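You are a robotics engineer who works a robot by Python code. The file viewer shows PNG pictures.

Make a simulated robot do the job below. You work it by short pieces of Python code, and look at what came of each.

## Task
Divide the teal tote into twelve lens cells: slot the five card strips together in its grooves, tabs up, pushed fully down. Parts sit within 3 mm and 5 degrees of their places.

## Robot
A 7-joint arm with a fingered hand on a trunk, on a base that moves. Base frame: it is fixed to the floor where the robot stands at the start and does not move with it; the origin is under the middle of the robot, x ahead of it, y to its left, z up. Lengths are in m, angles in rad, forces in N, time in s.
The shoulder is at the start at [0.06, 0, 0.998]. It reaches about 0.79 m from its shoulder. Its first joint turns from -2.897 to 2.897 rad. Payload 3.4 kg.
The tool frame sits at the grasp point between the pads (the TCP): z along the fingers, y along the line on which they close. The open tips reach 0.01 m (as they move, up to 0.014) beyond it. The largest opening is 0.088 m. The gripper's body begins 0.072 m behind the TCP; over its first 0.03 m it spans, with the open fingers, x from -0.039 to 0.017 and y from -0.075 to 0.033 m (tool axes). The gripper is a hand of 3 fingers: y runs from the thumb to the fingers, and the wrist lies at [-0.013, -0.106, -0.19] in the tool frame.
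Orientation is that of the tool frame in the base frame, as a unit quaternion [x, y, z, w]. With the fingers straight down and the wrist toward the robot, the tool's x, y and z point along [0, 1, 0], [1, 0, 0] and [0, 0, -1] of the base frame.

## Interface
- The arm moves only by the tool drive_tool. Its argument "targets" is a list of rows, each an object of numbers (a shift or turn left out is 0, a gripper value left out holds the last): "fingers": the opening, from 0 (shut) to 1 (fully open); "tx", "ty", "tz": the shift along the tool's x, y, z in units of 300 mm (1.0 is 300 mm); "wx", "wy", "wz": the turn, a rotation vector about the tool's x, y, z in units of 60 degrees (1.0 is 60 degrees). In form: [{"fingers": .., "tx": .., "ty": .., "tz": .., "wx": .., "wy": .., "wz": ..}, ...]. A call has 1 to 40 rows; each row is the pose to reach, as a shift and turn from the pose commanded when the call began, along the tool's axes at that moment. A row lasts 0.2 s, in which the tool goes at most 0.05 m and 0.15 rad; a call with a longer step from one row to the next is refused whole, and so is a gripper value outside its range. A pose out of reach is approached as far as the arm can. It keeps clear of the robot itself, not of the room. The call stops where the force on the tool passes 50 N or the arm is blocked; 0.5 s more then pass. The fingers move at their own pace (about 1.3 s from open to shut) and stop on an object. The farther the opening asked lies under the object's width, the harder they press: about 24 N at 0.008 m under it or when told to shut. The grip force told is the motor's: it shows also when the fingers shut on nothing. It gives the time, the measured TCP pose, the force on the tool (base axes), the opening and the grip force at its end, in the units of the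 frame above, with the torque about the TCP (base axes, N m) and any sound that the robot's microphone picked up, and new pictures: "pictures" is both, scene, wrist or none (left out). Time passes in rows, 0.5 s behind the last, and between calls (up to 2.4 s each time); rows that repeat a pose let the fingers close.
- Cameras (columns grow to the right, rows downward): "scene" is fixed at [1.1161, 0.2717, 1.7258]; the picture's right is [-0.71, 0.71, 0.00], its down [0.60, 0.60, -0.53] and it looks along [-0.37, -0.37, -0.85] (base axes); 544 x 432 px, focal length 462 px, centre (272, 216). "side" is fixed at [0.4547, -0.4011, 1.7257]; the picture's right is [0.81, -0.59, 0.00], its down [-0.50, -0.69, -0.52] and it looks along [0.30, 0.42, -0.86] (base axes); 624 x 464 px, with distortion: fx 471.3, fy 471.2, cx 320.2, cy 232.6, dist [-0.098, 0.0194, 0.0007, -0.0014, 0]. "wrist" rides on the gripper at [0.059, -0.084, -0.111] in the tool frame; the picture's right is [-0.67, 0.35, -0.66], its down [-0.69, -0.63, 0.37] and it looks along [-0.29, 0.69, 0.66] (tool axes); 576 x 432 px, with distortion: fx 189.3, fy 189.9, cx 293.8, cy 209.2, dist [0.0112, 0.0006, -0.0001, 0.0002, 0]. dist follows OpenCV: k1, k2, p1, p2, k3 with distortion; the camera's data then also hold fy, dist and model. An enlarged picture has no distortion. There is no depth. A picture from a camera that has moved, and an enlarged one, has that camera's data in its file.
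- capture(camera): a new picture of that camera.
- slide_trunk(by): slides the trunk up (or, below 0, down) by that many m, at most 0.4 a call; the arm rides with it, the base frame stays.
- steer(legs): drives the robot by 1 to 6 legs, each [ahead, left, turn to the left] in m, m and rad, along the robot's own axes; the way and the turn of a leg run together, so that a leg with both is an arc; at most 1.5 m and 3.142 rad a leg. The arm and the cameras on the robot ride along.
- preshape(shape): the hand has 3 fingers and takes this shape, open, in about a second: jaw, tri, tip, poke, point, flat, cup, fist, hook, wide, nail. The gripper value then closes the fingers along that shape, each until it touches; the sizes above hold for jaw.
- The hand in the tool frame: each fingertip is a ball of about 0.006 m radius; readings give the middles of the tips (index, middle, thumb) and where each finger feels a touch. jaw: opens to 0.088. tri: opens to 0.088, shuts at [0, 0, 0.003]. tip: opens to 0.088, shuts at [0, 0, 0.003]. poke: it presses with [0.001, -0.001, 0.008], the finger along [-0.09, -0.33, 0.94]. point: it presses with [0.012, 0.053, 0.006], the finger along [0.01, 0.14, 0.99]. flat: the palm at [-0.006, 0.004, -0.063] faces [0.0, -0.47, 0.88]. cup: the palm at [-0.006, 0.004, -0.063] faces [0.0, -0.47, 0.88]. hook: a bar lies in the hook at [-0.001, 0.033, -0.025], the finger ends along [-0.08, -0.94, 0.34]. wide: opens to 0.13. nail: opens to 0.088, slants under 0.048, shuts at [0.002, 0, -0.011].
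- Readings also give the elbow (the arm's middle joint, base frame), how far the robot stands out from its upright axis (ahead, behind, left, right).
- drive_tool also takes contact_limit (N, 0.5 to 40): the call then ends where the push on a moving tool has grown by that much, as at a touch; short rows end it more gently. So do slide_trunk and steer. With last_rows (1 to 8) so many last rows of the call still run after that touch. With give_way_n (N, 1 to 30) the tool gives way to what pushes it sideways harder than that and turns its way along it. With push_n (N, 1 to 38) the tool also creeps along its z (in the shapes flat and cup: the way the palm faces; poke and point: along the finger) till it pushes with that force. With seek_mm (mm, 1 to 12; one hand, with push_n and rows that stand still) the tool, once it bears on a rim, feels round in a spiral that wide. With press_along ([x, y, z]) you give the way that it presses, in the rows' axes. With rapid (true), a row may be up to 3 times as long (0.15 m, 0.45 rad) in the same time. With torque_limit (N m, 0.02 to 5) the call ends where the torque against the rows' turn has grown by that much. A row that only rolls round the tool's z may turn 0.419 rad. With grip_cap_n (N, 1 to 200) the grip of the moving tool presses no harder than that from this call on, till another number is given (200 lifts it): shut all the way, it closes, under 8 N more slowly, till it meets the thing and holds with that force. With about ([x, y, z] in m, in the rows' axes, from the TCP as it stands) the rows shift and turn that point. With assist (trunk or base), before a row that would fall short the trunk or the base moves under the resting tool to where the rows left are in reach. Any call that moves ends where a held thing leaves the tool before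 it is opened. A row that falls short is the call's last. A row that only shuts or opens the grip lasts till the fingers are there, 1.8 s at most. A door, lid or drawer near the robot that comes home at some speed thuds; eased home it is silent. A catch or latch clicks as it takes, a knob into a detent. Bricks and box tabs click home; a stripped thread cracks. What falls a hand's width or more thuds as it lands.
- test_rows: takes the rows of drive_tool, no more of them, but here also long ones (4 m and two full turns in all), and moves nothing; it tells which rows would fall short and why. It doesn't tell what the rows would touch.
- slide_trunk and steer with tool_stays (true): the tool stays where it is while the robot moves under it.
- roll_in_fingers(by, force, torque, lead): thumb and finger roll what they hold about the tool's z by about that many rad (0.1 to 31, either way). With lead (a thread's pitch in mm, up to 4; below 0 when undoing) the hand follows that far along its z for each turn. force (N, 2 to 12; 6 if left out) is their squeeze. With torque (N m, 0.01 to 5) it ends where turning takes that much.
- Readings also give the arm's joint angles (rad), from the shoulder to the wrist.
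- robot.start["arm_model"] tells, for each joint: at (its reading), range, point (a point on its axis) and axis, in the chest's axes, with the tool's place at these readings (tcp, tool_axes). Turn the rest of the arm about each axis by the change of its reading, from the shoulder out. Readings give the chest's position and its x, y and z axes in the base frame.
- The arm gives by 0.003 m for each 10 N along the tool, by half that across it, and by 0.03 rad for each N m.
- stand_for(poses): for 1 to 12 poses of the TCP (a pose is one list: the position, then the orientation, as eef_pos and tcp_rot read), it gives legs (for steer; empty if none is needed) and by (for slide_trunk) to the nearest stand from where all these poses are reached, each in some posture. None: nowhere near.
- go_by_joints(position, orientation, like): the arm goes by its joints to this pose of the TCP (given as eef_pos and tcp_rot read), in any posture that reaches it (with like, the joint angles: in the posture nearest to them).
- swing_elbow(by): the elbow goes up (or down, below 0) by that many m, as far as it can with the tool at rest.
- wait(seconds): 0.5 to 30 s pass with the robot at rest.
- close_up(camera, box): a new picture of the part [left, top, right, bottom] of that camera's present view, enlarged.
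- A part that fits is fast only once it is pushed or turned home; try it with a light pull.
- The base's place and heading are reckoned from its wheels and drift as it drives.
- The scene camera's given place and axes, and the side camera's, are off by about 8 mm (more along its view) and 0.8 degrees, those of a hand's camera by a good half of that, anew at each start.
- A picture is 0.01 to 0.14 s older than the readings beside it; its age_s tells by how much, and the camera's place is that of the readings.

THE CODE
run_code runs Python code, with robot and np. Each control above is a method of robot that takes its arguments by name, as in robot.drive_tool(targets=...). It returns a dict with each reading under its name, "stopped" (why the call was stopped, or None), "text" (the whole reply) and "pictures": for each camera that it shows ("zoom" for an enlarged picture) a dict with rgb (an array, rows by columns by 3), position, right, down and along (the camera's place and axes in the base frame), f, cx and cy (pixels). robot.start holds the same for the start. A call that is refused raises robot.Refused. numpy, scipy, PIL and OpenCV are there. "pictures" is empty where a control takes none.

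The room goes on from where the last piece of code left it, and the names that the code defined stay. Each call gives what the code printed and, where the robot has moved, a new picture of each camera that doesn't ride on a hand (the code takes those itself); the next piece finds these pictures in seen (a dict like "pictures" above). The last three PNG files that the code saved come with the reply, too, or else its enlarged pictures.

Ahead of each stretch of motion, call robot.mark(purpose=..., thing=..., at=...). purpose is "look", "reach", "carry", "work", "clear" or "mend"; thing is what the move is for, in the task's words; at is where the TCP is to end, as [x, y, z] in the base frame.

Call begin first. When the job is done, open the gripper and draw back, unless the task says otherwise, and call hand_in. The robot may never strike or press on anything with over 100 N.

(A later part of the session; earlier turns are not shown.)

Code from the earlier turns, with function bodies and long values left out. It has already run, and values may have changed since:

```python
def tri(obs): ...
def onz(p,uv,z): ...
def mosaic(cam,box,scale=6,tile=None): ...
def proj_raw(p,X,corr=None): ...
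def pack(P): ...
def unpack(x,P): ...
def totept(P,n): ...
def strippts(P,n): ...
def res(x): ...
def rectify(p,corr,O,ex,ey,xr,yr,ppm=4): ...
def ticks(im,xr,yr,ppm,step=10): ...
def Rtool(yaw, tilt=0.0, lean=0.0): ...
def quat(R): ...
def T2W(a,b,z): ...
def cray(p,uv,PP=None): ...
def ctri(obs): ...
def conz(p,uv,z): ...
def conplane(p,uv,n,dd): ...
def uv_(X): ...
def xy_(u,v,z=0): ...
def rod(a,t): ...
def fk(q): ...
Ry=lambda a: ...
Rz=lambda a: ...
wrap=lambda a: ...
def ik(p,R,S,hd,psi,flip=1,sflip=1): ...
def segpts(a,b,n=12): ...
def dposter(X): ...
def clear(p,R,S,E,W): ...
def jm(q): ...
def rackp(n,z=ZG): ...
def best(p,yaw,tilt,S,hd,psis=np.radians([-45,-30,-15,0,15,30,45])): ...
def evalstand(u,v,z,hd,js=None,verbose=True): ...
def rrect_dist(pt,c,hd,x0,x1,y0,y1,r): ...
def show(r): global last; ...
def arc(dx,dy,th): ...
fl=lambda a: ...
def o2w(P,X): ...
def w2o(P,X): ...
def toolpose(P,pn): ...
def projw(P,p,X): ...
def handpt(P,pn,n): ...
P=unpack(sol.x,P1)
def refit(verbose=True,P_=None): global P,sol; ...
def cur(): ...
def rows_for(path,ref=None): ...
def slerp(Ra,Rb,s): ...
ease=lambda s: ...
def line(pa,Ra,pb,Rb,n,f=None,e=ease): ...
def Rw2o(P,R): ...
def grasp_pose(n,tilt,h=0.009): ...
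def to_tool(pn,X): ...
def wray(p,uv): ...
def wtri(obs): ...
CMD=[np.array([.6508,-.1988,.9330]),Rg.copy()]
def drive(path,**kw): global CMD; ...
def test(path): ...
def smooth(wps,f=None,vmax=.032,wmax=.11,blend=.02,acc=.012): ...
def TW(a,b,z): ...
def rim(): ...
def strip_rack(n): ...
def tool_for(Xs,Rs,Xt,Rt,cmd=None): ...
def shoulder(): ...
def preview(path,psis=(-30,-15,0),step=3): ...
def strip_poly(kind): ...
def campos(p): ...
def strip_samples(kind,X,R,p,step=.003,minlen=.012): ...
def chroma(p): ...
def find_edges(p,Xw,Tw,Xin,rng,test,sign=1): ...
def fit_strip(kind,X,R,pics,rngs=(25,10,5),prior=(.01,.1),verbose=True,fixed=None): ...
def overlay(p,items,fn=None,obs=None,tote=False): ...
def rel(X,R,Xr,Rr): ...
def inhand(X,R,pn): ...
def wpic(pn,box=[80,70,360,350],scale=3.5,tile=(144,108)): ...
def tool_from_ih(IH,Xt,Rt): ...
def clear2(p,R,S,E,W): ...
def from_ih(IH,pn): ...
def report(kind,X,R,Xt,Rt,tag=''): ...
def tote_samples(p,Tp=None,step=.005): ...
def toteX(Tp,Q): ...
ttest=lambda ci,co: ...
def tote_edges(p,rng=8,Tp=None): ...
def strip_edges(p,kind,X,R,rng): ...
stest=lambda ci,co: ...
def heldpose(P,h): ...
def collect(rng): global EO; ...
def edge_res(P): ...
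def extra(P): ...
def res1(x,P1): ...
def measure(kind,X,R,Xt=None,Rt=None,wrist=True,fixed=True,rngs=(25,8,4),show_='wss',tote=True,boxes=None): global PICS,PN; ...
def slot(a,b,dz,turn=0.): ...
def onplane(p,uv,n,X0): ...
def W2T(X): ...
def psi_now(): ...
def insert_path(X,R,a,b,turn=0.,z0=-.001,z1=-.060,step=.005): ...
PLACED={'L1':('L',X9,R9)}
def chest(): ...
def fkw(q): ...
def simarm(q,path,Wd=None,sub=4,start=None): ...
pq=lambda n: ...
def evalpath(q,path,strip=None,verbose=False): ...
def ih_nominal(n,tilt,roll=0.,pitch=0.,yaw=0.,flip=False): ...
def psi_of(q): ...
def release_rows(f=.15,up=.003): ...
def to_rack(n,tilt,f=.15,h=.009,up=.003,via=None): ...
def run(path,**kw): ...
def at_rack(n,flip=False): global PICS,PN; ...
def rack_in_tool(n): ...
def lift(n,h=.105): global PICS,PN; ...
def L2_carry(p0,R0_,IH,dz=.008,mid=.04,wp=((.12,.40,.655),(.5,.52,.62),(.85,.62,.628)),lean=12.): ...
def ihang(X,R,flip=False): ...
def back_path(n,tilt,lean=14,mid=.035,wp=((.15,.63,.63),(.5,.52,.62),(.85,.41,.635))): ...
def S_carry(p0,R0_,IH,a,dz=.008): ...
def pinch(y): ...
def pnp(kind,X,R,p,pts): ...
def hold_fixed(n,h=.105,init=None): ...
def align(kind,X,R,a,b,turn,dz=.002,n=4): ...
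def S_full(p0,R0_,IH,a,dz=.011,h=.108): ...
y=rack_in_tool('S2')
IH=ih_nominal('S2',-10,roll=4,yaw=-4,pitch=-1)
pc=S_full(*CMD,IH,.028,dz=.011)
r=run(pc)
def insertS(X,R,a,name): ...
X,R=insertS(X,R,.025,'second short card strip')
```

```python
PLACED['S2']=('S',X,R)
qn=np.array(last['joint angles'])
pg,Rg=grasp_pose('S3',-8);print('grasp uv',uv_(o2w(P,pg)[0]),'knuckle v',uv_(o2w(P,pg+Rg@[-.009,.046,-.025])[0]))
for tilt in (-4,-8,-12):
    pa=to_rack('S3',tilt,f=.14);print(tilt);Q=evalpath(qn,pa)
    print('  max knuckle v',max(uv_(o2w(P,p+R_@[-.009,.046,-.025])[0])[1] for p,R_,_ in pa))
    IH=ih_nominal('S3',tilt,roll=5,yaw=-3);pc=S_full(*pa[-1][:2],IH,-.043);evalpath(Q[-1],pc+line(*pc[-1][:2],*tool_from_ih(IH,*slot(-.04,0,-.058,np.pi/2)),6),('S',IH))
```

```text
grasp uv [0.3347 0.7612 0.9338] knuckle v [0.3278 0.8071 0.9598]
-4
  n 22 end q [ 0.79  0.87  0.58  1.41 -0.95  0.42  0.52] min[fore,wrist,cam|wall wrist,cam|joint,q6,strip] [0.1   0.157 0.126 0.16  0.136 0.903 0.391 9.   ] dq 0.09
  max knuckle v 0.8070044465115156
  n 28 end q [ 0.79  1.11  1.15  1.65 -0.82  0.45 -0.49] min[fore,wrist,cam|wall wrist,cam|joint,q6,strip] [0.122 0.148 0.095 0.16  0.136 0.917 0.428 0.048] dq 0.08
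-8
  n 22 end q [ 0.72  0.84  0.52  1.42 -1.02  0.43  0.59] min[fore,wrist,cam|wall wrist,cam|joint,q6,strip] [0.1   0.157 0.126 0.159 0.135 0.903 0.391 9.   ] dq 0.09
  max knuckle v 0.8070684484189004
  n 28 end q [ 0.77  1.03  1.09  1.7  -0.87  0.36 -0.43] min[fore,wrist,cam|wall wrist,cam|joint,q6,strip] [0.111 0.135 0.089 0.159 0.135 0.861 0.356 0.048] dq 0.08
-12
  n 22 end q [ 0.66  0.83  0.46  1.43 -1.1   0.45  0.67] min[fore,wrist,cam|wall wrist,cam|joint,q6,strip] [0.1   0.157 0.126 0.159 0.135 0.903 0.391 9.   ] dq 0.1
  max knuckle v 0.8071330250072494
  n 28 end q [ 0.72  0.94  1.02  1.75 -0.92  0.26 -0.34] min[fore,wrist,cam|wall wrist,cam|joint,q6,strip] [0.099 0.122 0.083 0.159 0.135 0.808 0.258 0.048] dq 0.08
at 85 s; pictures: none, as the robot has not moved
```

```python
path=to_rack('S3',-6,f=.14)
path[:2]=[(p,R_,.16) for p,R_,_ in path[:2]]
robot.mark(purpose='clear',thing='second short card strip',at=fl(path[1][0]))
r=run(path[:2])
robot.mark(purpose='reach',thing='third short card strip',at=fl(path[-1][0]))
r=run(path[2:]);print(r['fingertips'])
at_rack('S3');y=rack_in_tool('S3')
```

```text
t 85.9 stop None pos [ 0.9601 -0.0019  0.9271] rot [0.556 0.825 0.012 0.098] F [-0.4  0.9  0. ] T [ 0.   -0.01  0.01] w 0.0119 gf 0.1
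  q [ 0.593  1.155  1.1    1.492 -0.976  0.394 -0.347] elbow [ 0.5409 -0.0567  1.2041] chest [0.3576 0.1823 1.1132] base [ 0.3571  0.1826 -0.536 ]
   {"joints allow a turn about the tool's z of": [0.175, -1.047]}
  err mm [-2.6411  0.6243 -1.1356] rad [-0.0003  0.0031  0.0048]
t 90.2 stop None pos [ 0.766  -0.3109  0.9316] rot [ 0.93   0.365 -0.05   0.019] F [ 0.1  0.  -0.7] T [-0.01  0.    0.  ] w 0.0142 gf 0.0
  q [ 0.757  0.86   0.546  1.412 -0.979  0.426  0.545] elbow [ 0.4878 -0.0523  1.2615] chest [0.3569 0.182  1.1156] base [ 0.3571  0.1826 -0.536 ]
   {"joints allow a turn about the tool's z of": [1.396, -1.047]}
  err mm [ 0.3903  1.1644 -1.0516] rad [-0.0007  0.0024  0.0067]
[[0.0045, 0.0124, 0.0032], [-0.0093, 0.0121, 0.0025], [0.0002, -0.0127, 0.0014]]
tab centre in tool [[-0.0036  0.0001 -0.0108]]
 wrist: n=87 med=0.09
in tool [-0.0002 -0.0009  0.0104] normal [ 0.0068 -1.      0.0007]
grip point in tool [-0.0012 -0.0009  0.0015]
at 90 s; pictures: scene, side, a.png, b.png, c.png
```

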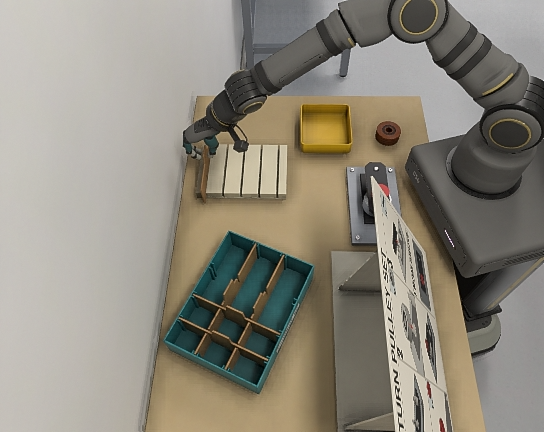

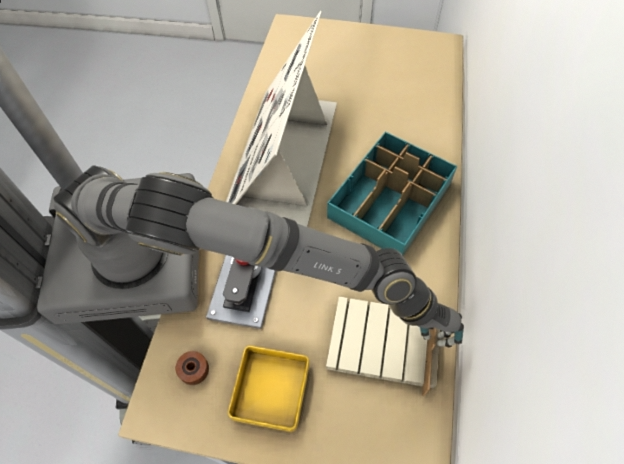

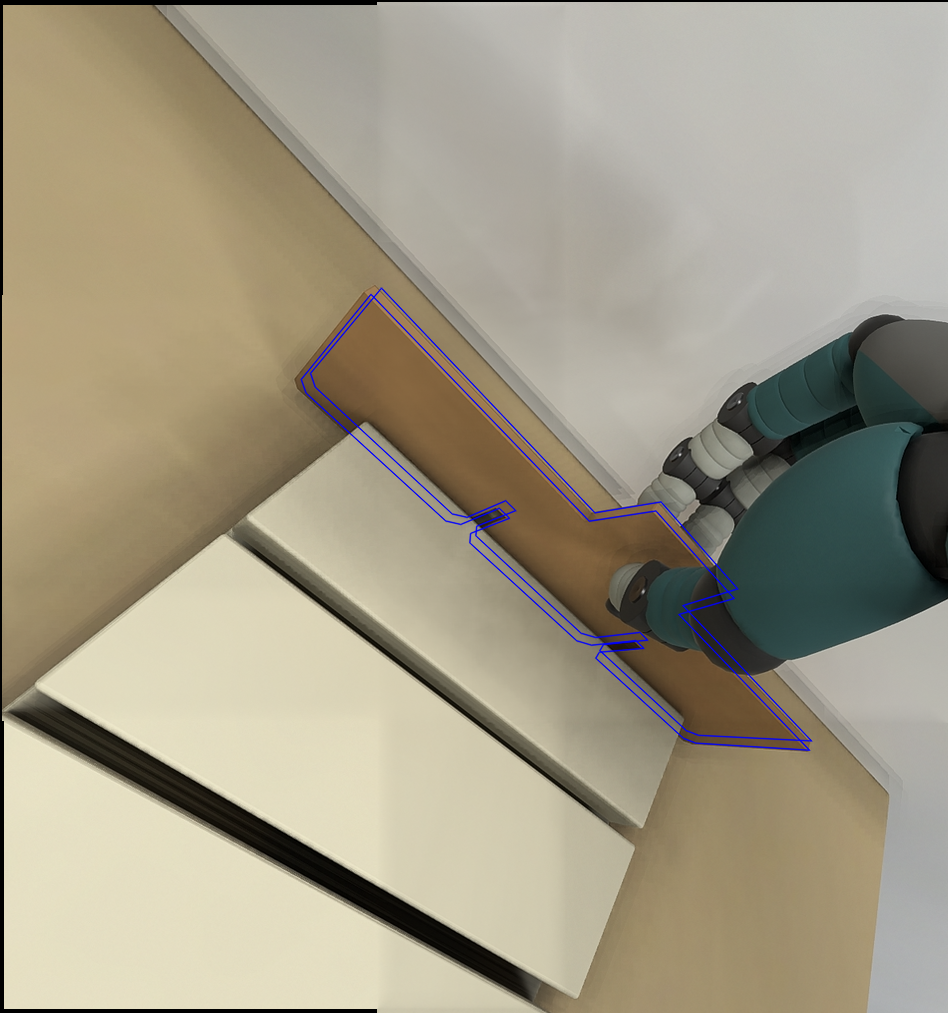

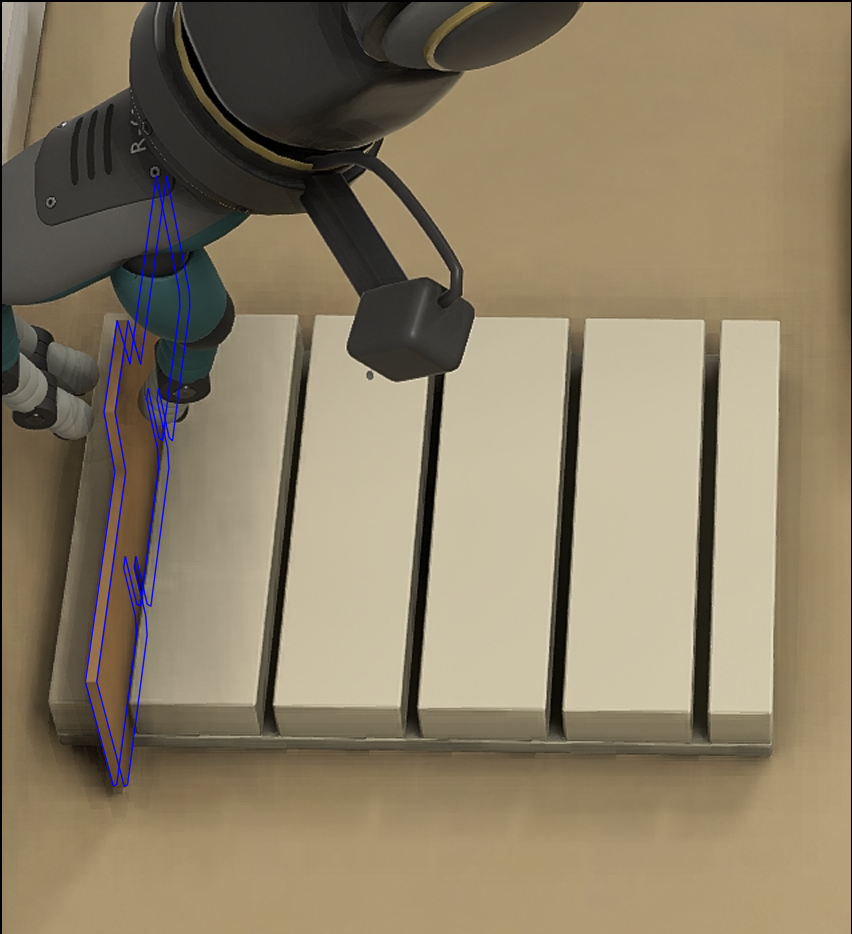

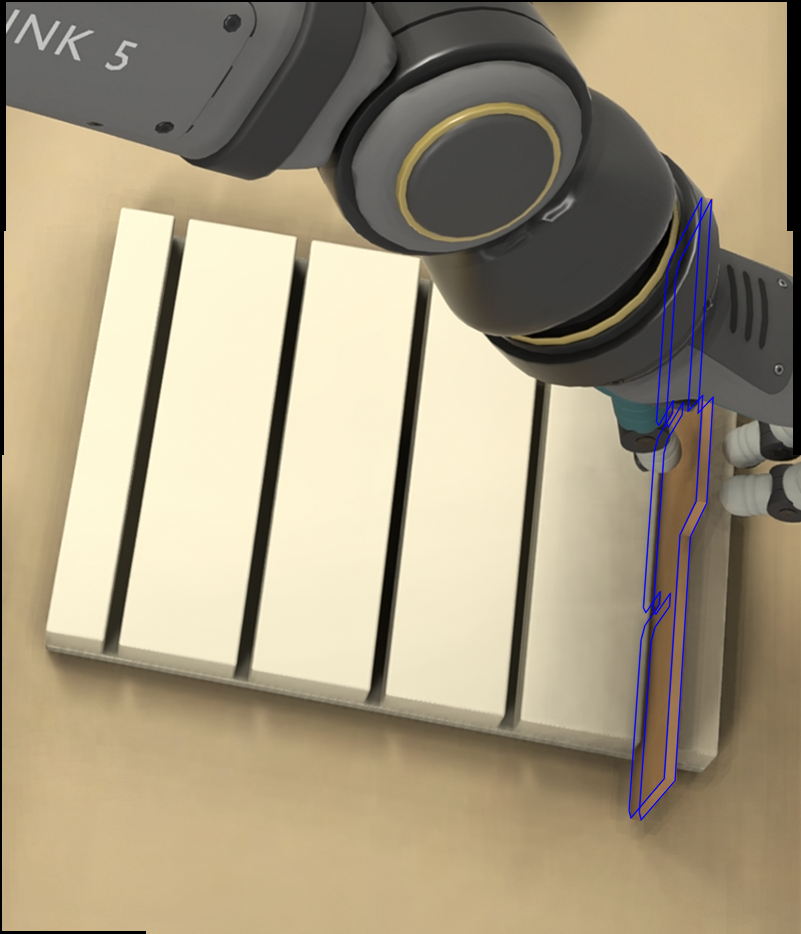

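```python
pinch(y)
IH=ih_nominal('S3',-6,roll=5.5,yaw=-2.5,pitch=0);pc=S_full(*CMD,IH,-.042,dz=.011)
robot.mark(purpose='carry',thing='third short card strip',at=fl(pc[-1][0]))
r=run(pc);print(r['fingertips'])
X,R=measure('S',*slot(-.042,0,.011,np.pi/2),rngs=(40,20,8,4));report('S',X,R,*slot(-.04,0,0,np.pi/2));ihang(X,R)
```

```text
t 92.0 stop None pos [ 0.766  -0.3111  0.9321] rot [ 0.93   0.365 -0.05   0.019] F [-0.3  0.3 -0.1] T [-0.03  0.03 -0.03] w 0.0044 gf 23.8
  q [ 0.759  0.86   0.548  1.412 -0.979  0.426  0.543] elbow [ 0.4834 -0.0507  1.2647] chest [0.357  0.1819 1.1156] base [ 0.3571  0.1826 -0.536 ]
   {'mean force': [0.29, -0.35, -0.24], 'touch': [[0.0059, 0.0023, 0.0021], [-0.0082, 0.0029, 0.0017], [0.0012, 0.0002, 0.0014]], "joints allow a turn about the tool's z of": [1.396, -1.047]}
  err mm [ 0.4723  0.8749 -0.5516] rad [-0.0007  0.0024  0.0067]
[[0.0052, 0.0056, 0.0018], [-0.0096, 0.0063, 0.0018], [0.0013, -0.0042, 0.0012]]
t 96.7 stop None pos [ 0.9005 -0.0206  0.9971] rot [0.562 0.824 0.007 0.069] F [ 0.1  0.5 -0.5] T [ 0.01 -0.01 -0.03] w 0.0044 gf 24.1
  q [ 0.859  0.988  1.276  1.674 -0.794  0.539 -0.436] elbow [ 0.479  -0.0615  1.25  ] chest [0.3568 0.1825 1.1153] base [ 0.3571  0.1826 -0.536 ]
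   {'touch': [[0.0055, 0.0026, 0.0019], [-0.0073, 0.0024, 0.0023], [0.0004, -0.0002, 0.0008]], "joints allow a turn about the tool's z of": [2.967, -1.396]}
  err mm [-1.139   2.5253 -0.4558] rad [-0.0018  0.006   0.0014]
[[0.0052, 0.0056, 0.0018], [-0.0075, 0.0064, 0.002], [0.001, -0.0023, 0.0008]]
s:wrist 115/0.08 s:scene 127/0.13 s:side 78/0.14 t:wrist 92/0.11 t:scene 156/0.09 t:side 132/0.14
tote moved [-0.01  0.01 -0.01] pose err [ 0.0014  0.0002 -0.0006  0.0007  0.0011  0.0014]
in hand [0.0001 0.0002 0.0105] [7.73 6.19 2.27]
 [ 2.8  -0.76 11.49  2.53 -0.24  0.01] bottom ends [ 3.   1.6 11.2] [ 3.   1.6 11.9]
normal in tool: yaw 1.86 roll 7.84
at 97 s; pictures: scene, side, a.png, b.png, c.png
```

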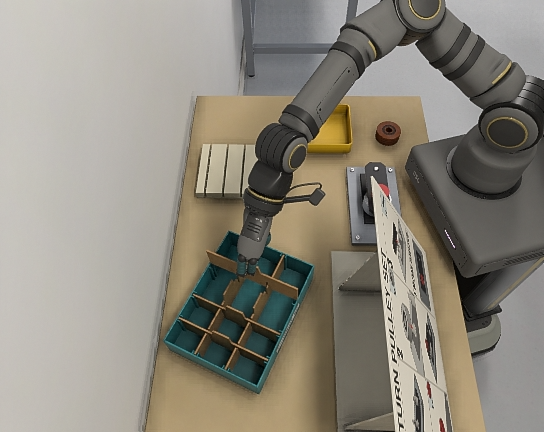

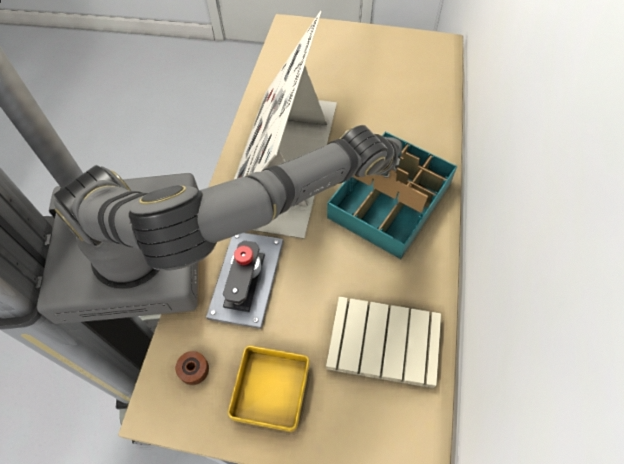

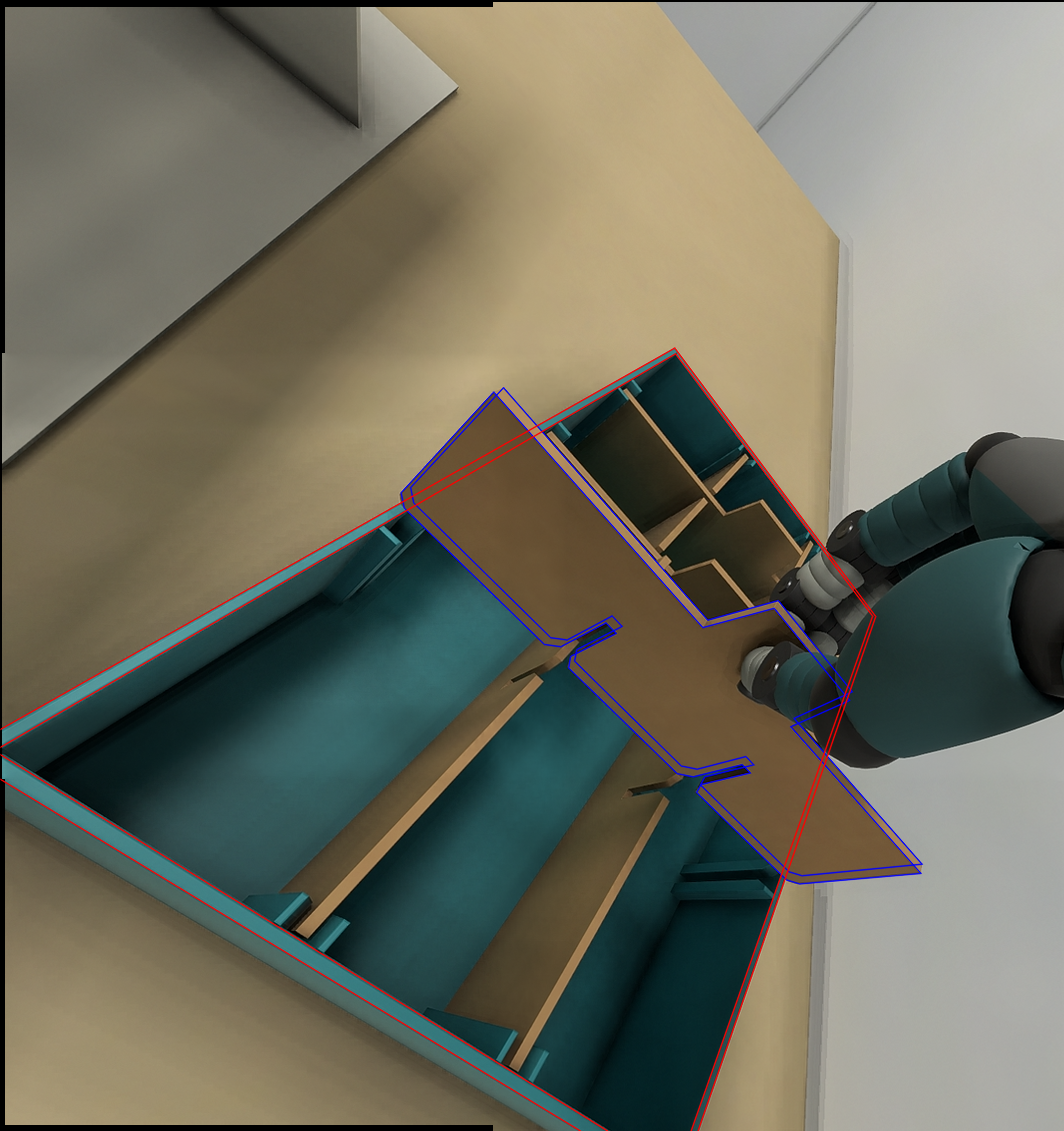

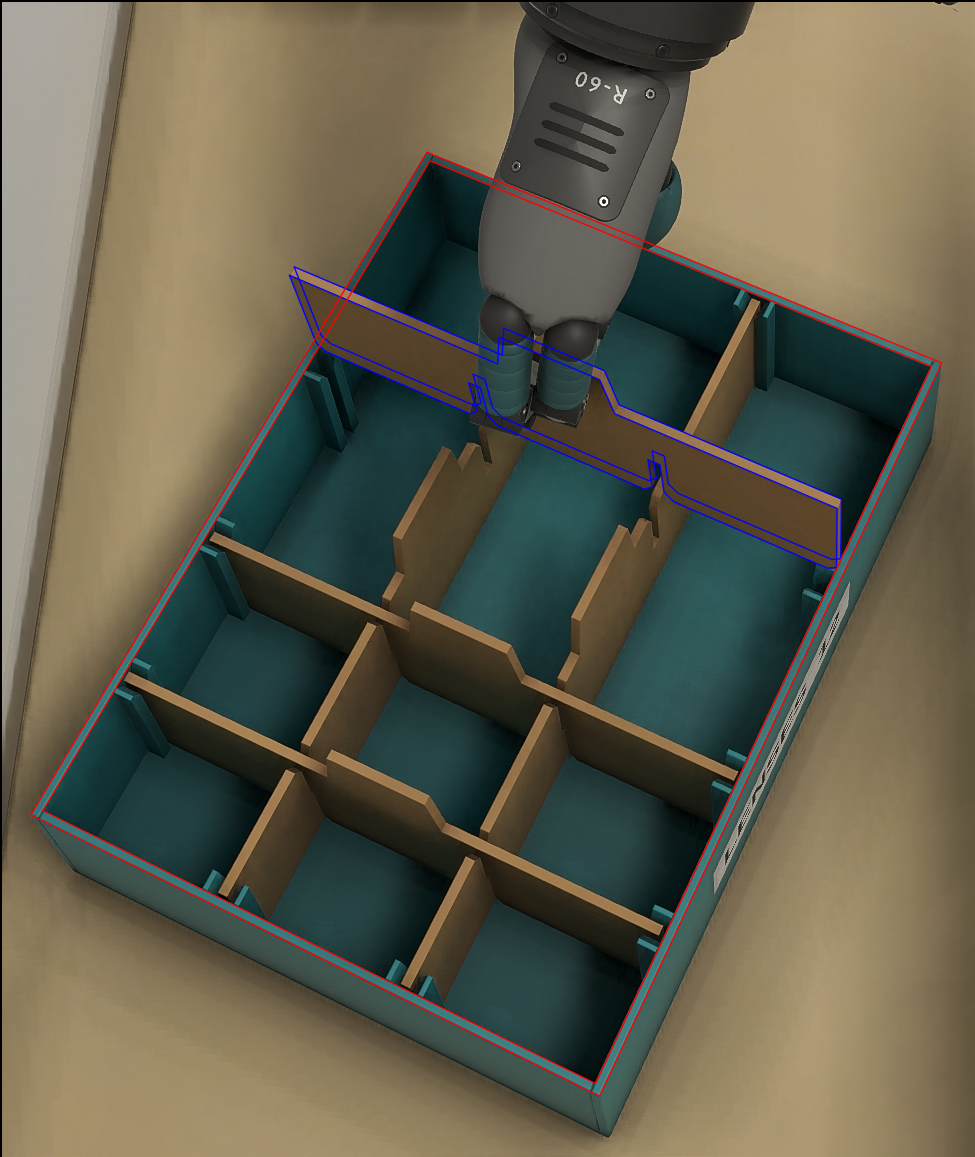

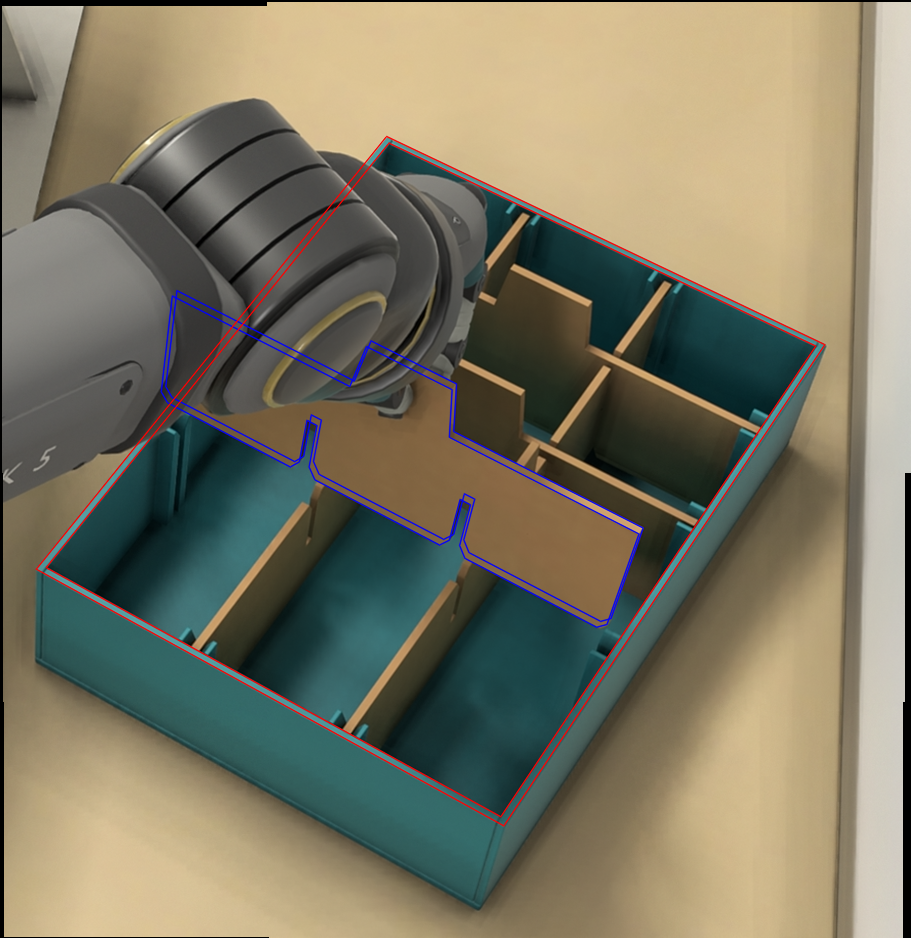

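```python
X,R=align('S',X,R,-.04,0,np.pi/2,dz=.0025)
```

```text
n 9 end q [ 0.83  1.1   1.15  1.71 -0.88  0.35 -0.46] min[fore,wrist,cam|wall wrist,cam|joint,q6,strip] [0.121 0.139 0.098 0.221 0.267 0.852 0.347 9.   ] dq 0.05
t 98.0 stop None pos [ 0.9009 -0.0248  0.9875] rot [0.562 0.822 0.027 0.088] F [ 0.7 -0.4  0. ] T [ 0.03 -0.02  0.02] w 0.0036 gf 24.0
  q [ 0.894  1.023  1.274  1.707 -0.808  0.468 -0.464] elbow [ 0.4735 -0.0687  1.2437] chest [0.3568 0.1825 1.1153] base [ 0.3571  0.1826 -0.536 ]
   {'touch': [[0.0066, 0.0039, 0.0013], [-0.0089, 0.0007, 0.0016], [0.002, -0.0001, 0.0012]], "joints allow a turn about the tool's z of": [0.524, -1.571]}
  err mm [-0.4455  1.3402 -0.9626] rad [-0.0008 -0.0049  0.0018]
[[0.0052, 0.0063, 0.0035], [-0.0095, 0.0054, 0.0024], [0.0035, -0.0028, 0.0017]]
s:wrist 122/0.21 s:scene 124/0.21 s:side 78/0.13 t:wrist 104/0.13 t:scene 155/0.09 t:side 132/0.15
tote moved [-0.01 -0.   -0.  ] pose err [ 0.0013 -0.0023 -0.0011 -0.0001  0.0032  0.0004]
in hand [0.0023 0.0001 0.0086] [ 9.57  4.95 10.55]
 [-1.28  1.    3.    0.89  0.8  -8.47] bottom ends [-1.  15.   4.3] [ -3.  -11.2   1.7]
normal in tool: yaw 10.23 roll 9.97
at 98 s; pictures: scene, side, a.png, b.png, c.png
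```

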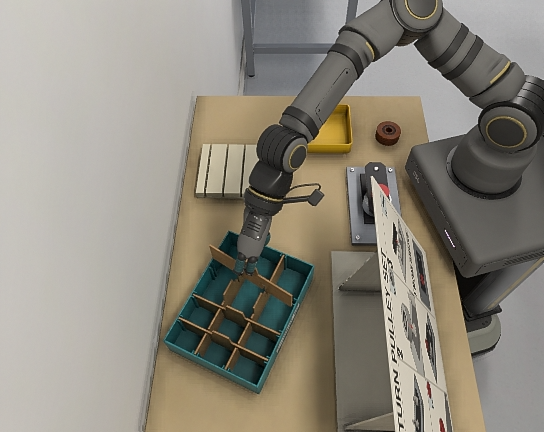

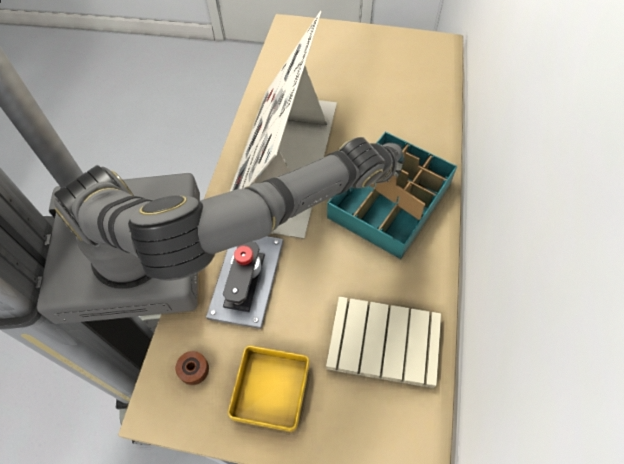

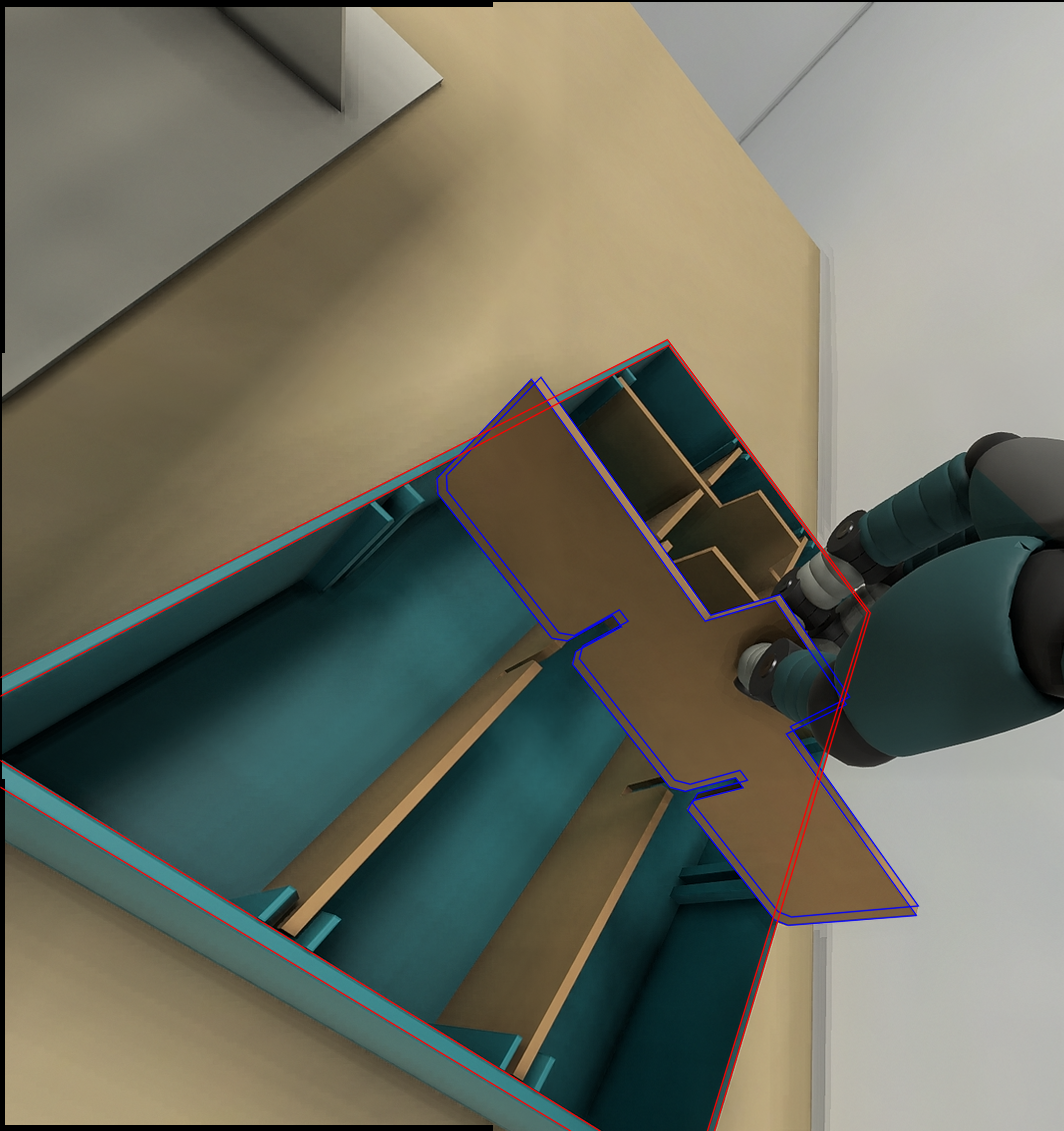

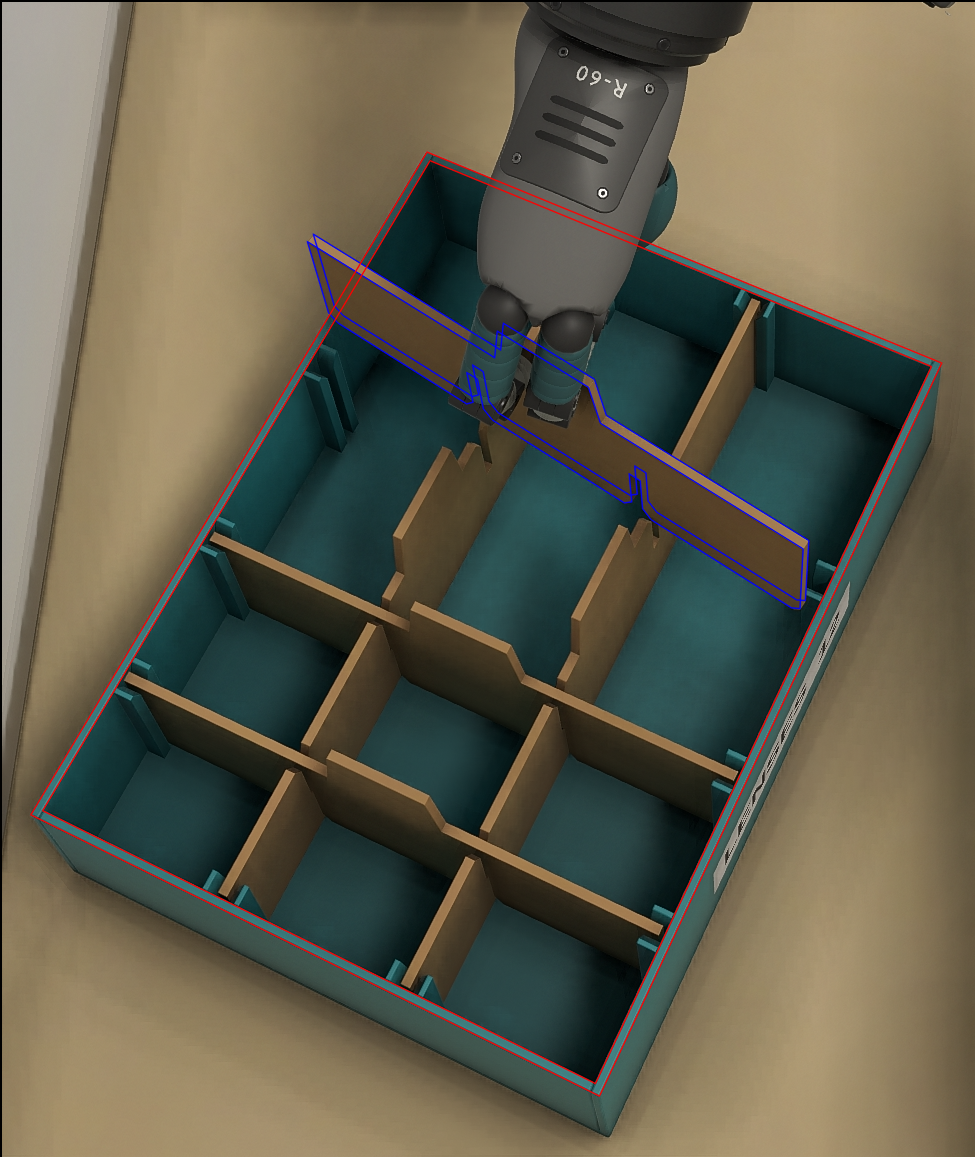

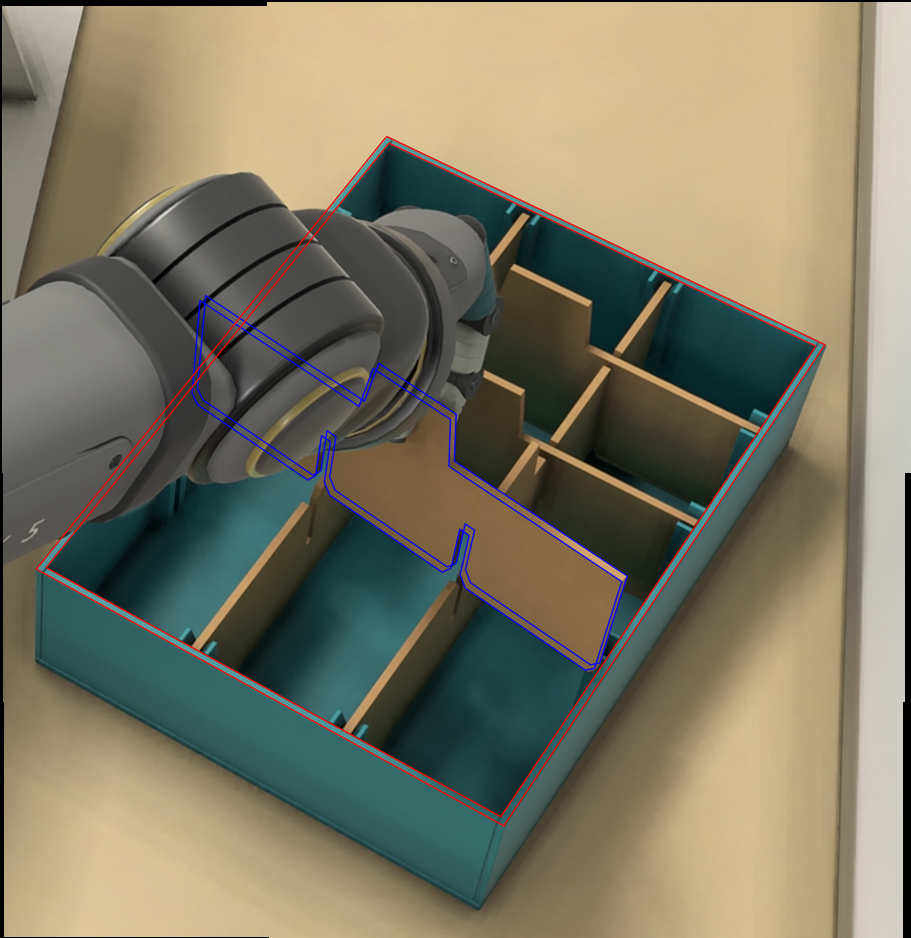

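```python
X,R=align('S',X,R,-.04,0,np.pi/2,dz=.003,n=5)
```

```text
n 10 end q [ 0.87  1.26  1.26  1.63 -0.84  0.51 -0.72] min[fore,wrist,cam|wall wrist,cam|joint,q6,strip] [0.132 0.146 0.104 0.203 0.256 0.795 0.49  9.   ] dq 0.07
t 99.3 stop None pos [ 0.9007 -0.0244  0.9876] rot [0.5   0.861 0.042 0.083] F [-0.4 -0.6 -0.8] T [ 0.04  0.02 -0.03] w 0.0032 gf 23.8
  q [ 0.908  1.169  1.365  1.621 -0.773  0.618 -0.693] elbow [ 0.4717 -0.0854  1.2106] chest [0.3568 0.1825 1.1153] base [ 0.3571  0.1826 -0.536 ]
   {'touch': [[0.0059, 0.0041, 0.002], [-0.0092, 0.0013, 0.0008], [0.0007, -0.0003, 0.0009]], "joints allow a turn about the tool's z of": [0.698, -1.396]}
  err mm [-1.2057  0.6316 -0.8313] rad [-0.0014 -0.0002  0.0027]
[[0.0052, 0.0063, 0.0035], [-0.0095, 0.0054, 0.0024], [0.0026, -0.0025, 0.0009]]
s:wrist 120/0.43 s:scene 128/0.12 s:side 67/0.16 t:wrist 94/0.32 t:scene 153/0.14 t:side 116/0.17
tote moved [-0.01 -0.02 -0.03] pose err [ 0.0012 -0.0008 -0.0007  0.0027 -0.0013 -0.0021]
in hand [0.0008 0.0001 0.0099] [9.58 4.35 9.88]
 [-0.59  0.27  2.36 -0.03  0.54  0.57] bottom ends [-1.1 -0.6  3.2] [-1.1  1.1  1.5]
normal in tool: yaw 9.6 roll 9.91
at 99 s; pictures: scene, side, a.png, b.png, c.png
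```

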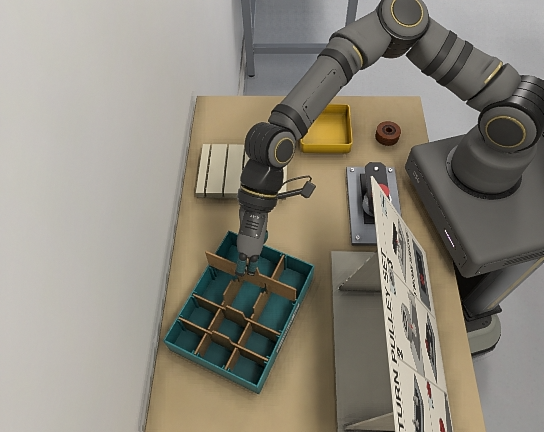

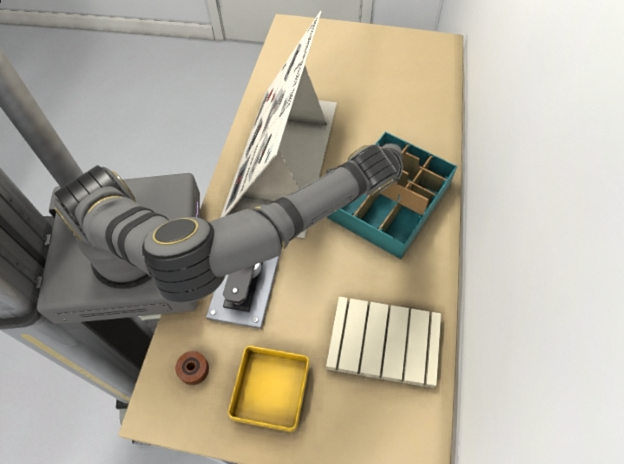

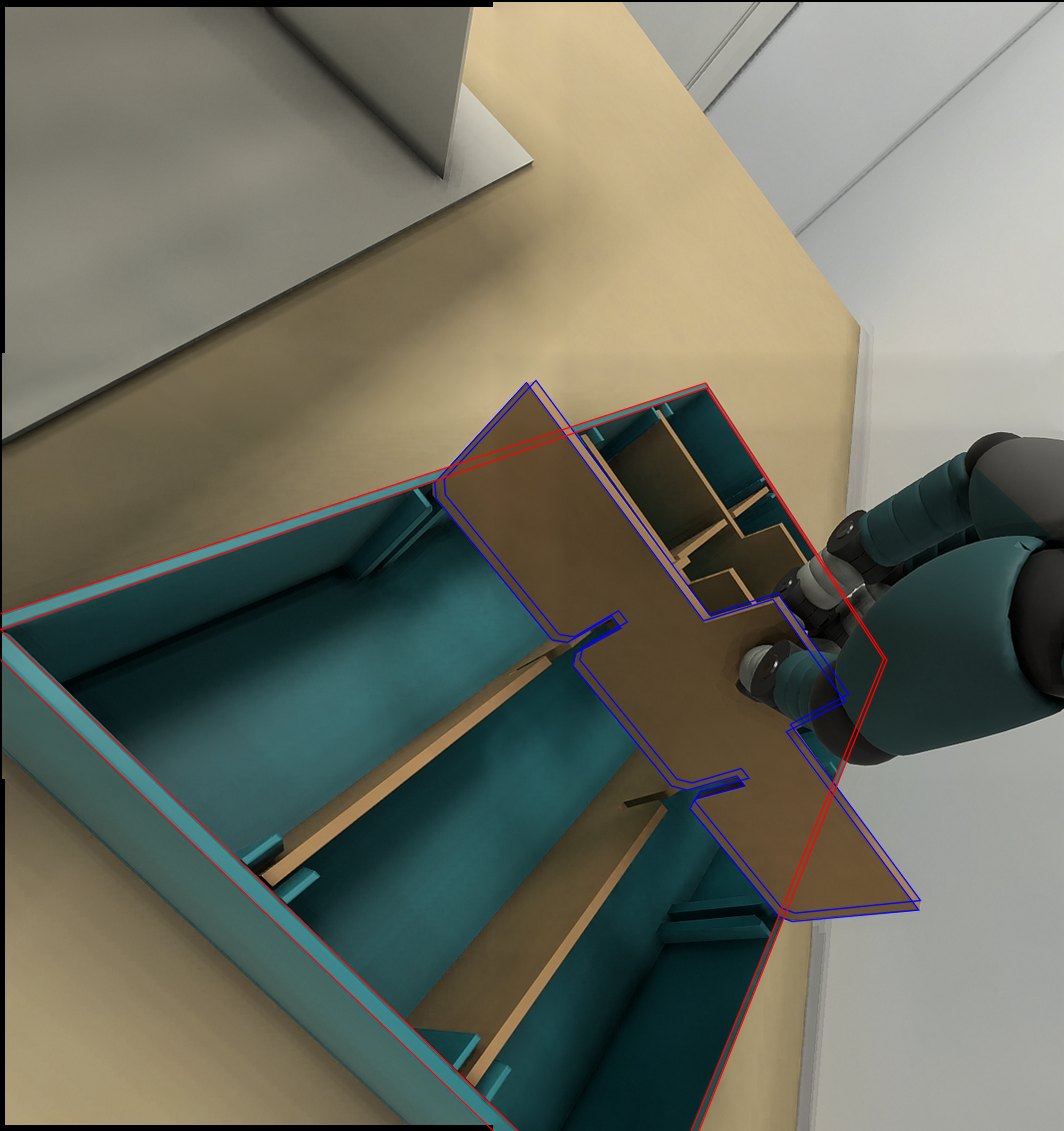

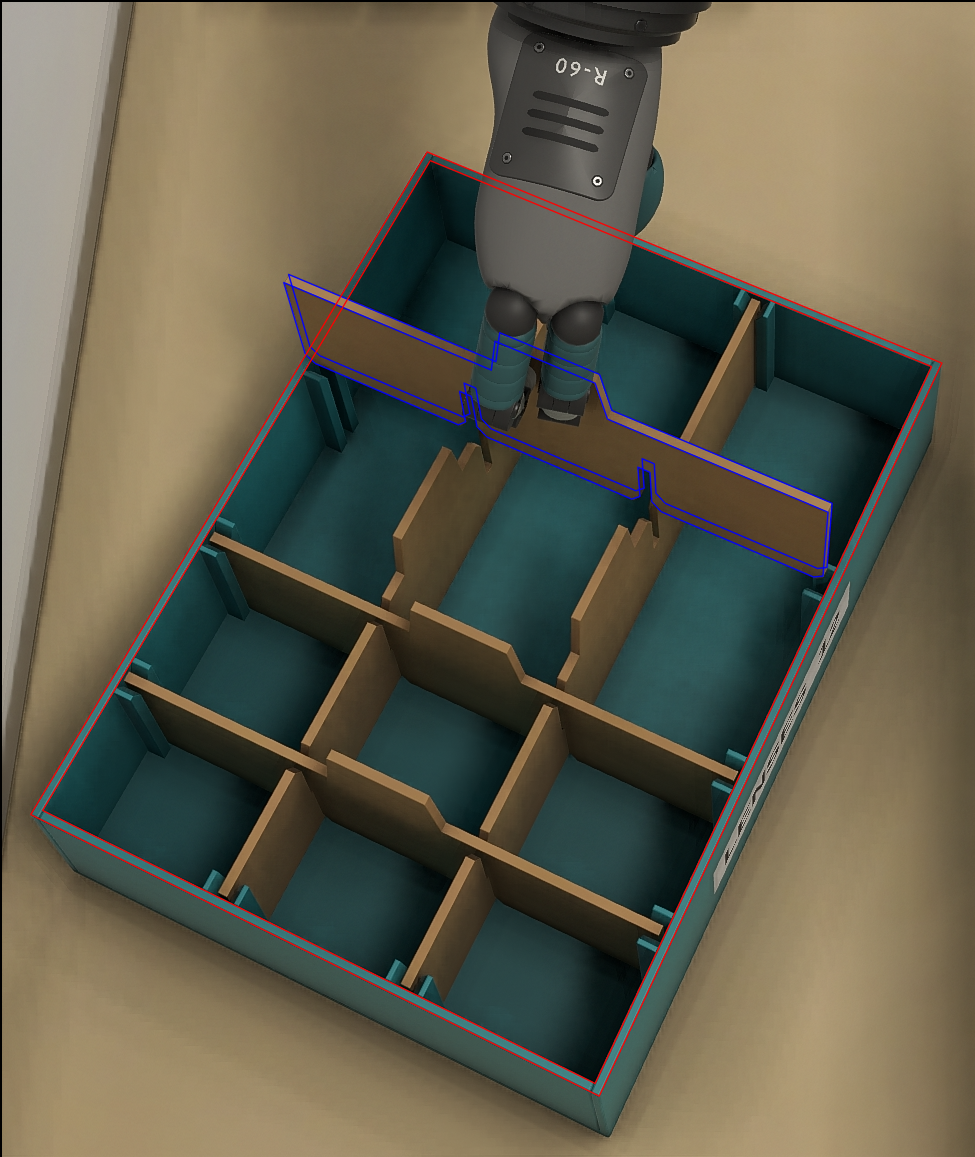

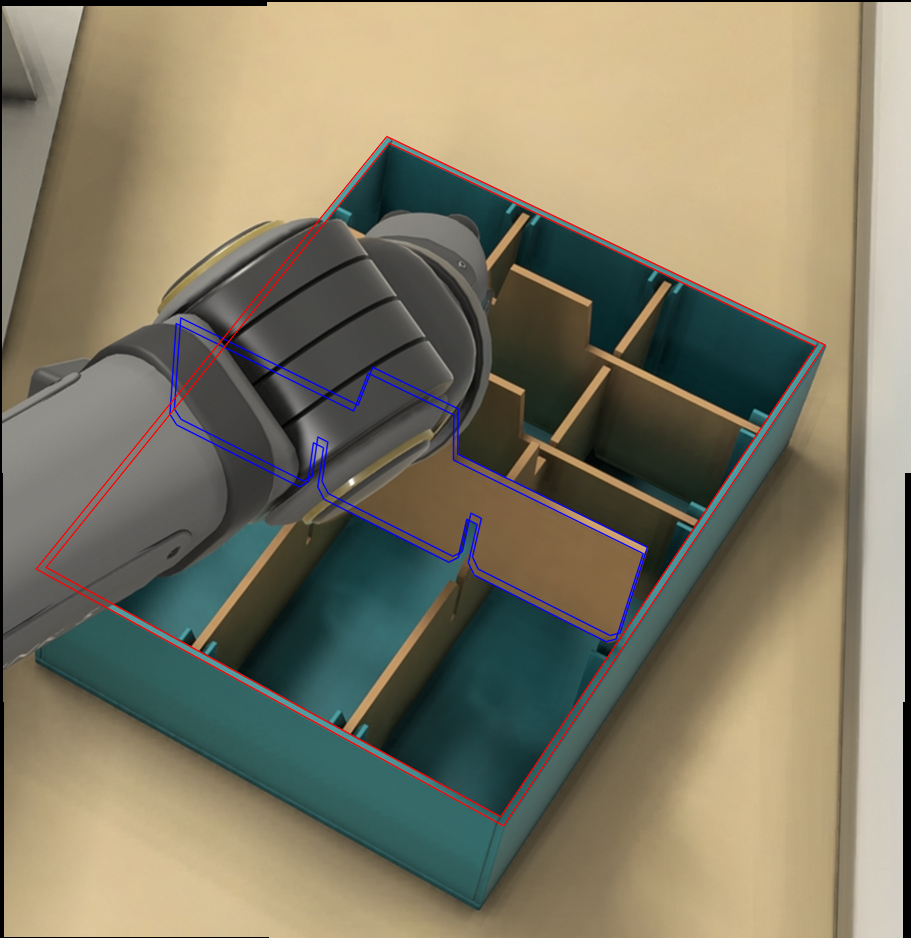

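```python
X,R=insertS(X,R,-.04,'third short card strip')
```

```text
t 102.6 stop None pos [ 0.9011 -0.0243  0.9294] rot [0.505 0.858 0.047 0.082] F [-0.7 -1.2  6.1] T [ 0.02  0.   -0.04] w 0.0031 gf 24.1
  q [ 0.874  1.258  1.255  1.63  -0.813  0.503 -0.726] elbow [ 0.4817 -0.0917  1.1878] chest [0.3563 0.1825 1.1154] base [ 0.3571  0.1826 -0.536 ]
   {'touch': [[0.0064, 0.0046, 0.0022], [-0.0092, 0.0027, 0.0003], [0.0012, 0.0005, 0.0003]], "joints allow a turn about the tool's z of": [3.316, -1.396]}
  err mm [-0.9095  0.1989  3.3266] rad [ 0.0006 -0.0072  0.0019]
s:wrist 76/0.08 s:scene 57/0.06 s:side 39/0.12 t:wrist 108/0.04 t:scene 165/0.09 t:side 145/0.19
tote moved [0.02 0.02 0.02] pose err [ 0.0024 -0.0009 -0.0011  0.0023  0.001   0.0002]
in hand [ 0.0014 -0.0007  0.0091] [10.13  4.44  9.74]
 [ -0.56  -0.31 -55.64   0.27  -0.03   0.18] bottom ends [ -0.5  -0.3 -55.7] [ -0.5   0.2 -55.6]
at 103 s; pictures: scene, side, a.png, b.png, c.png
```

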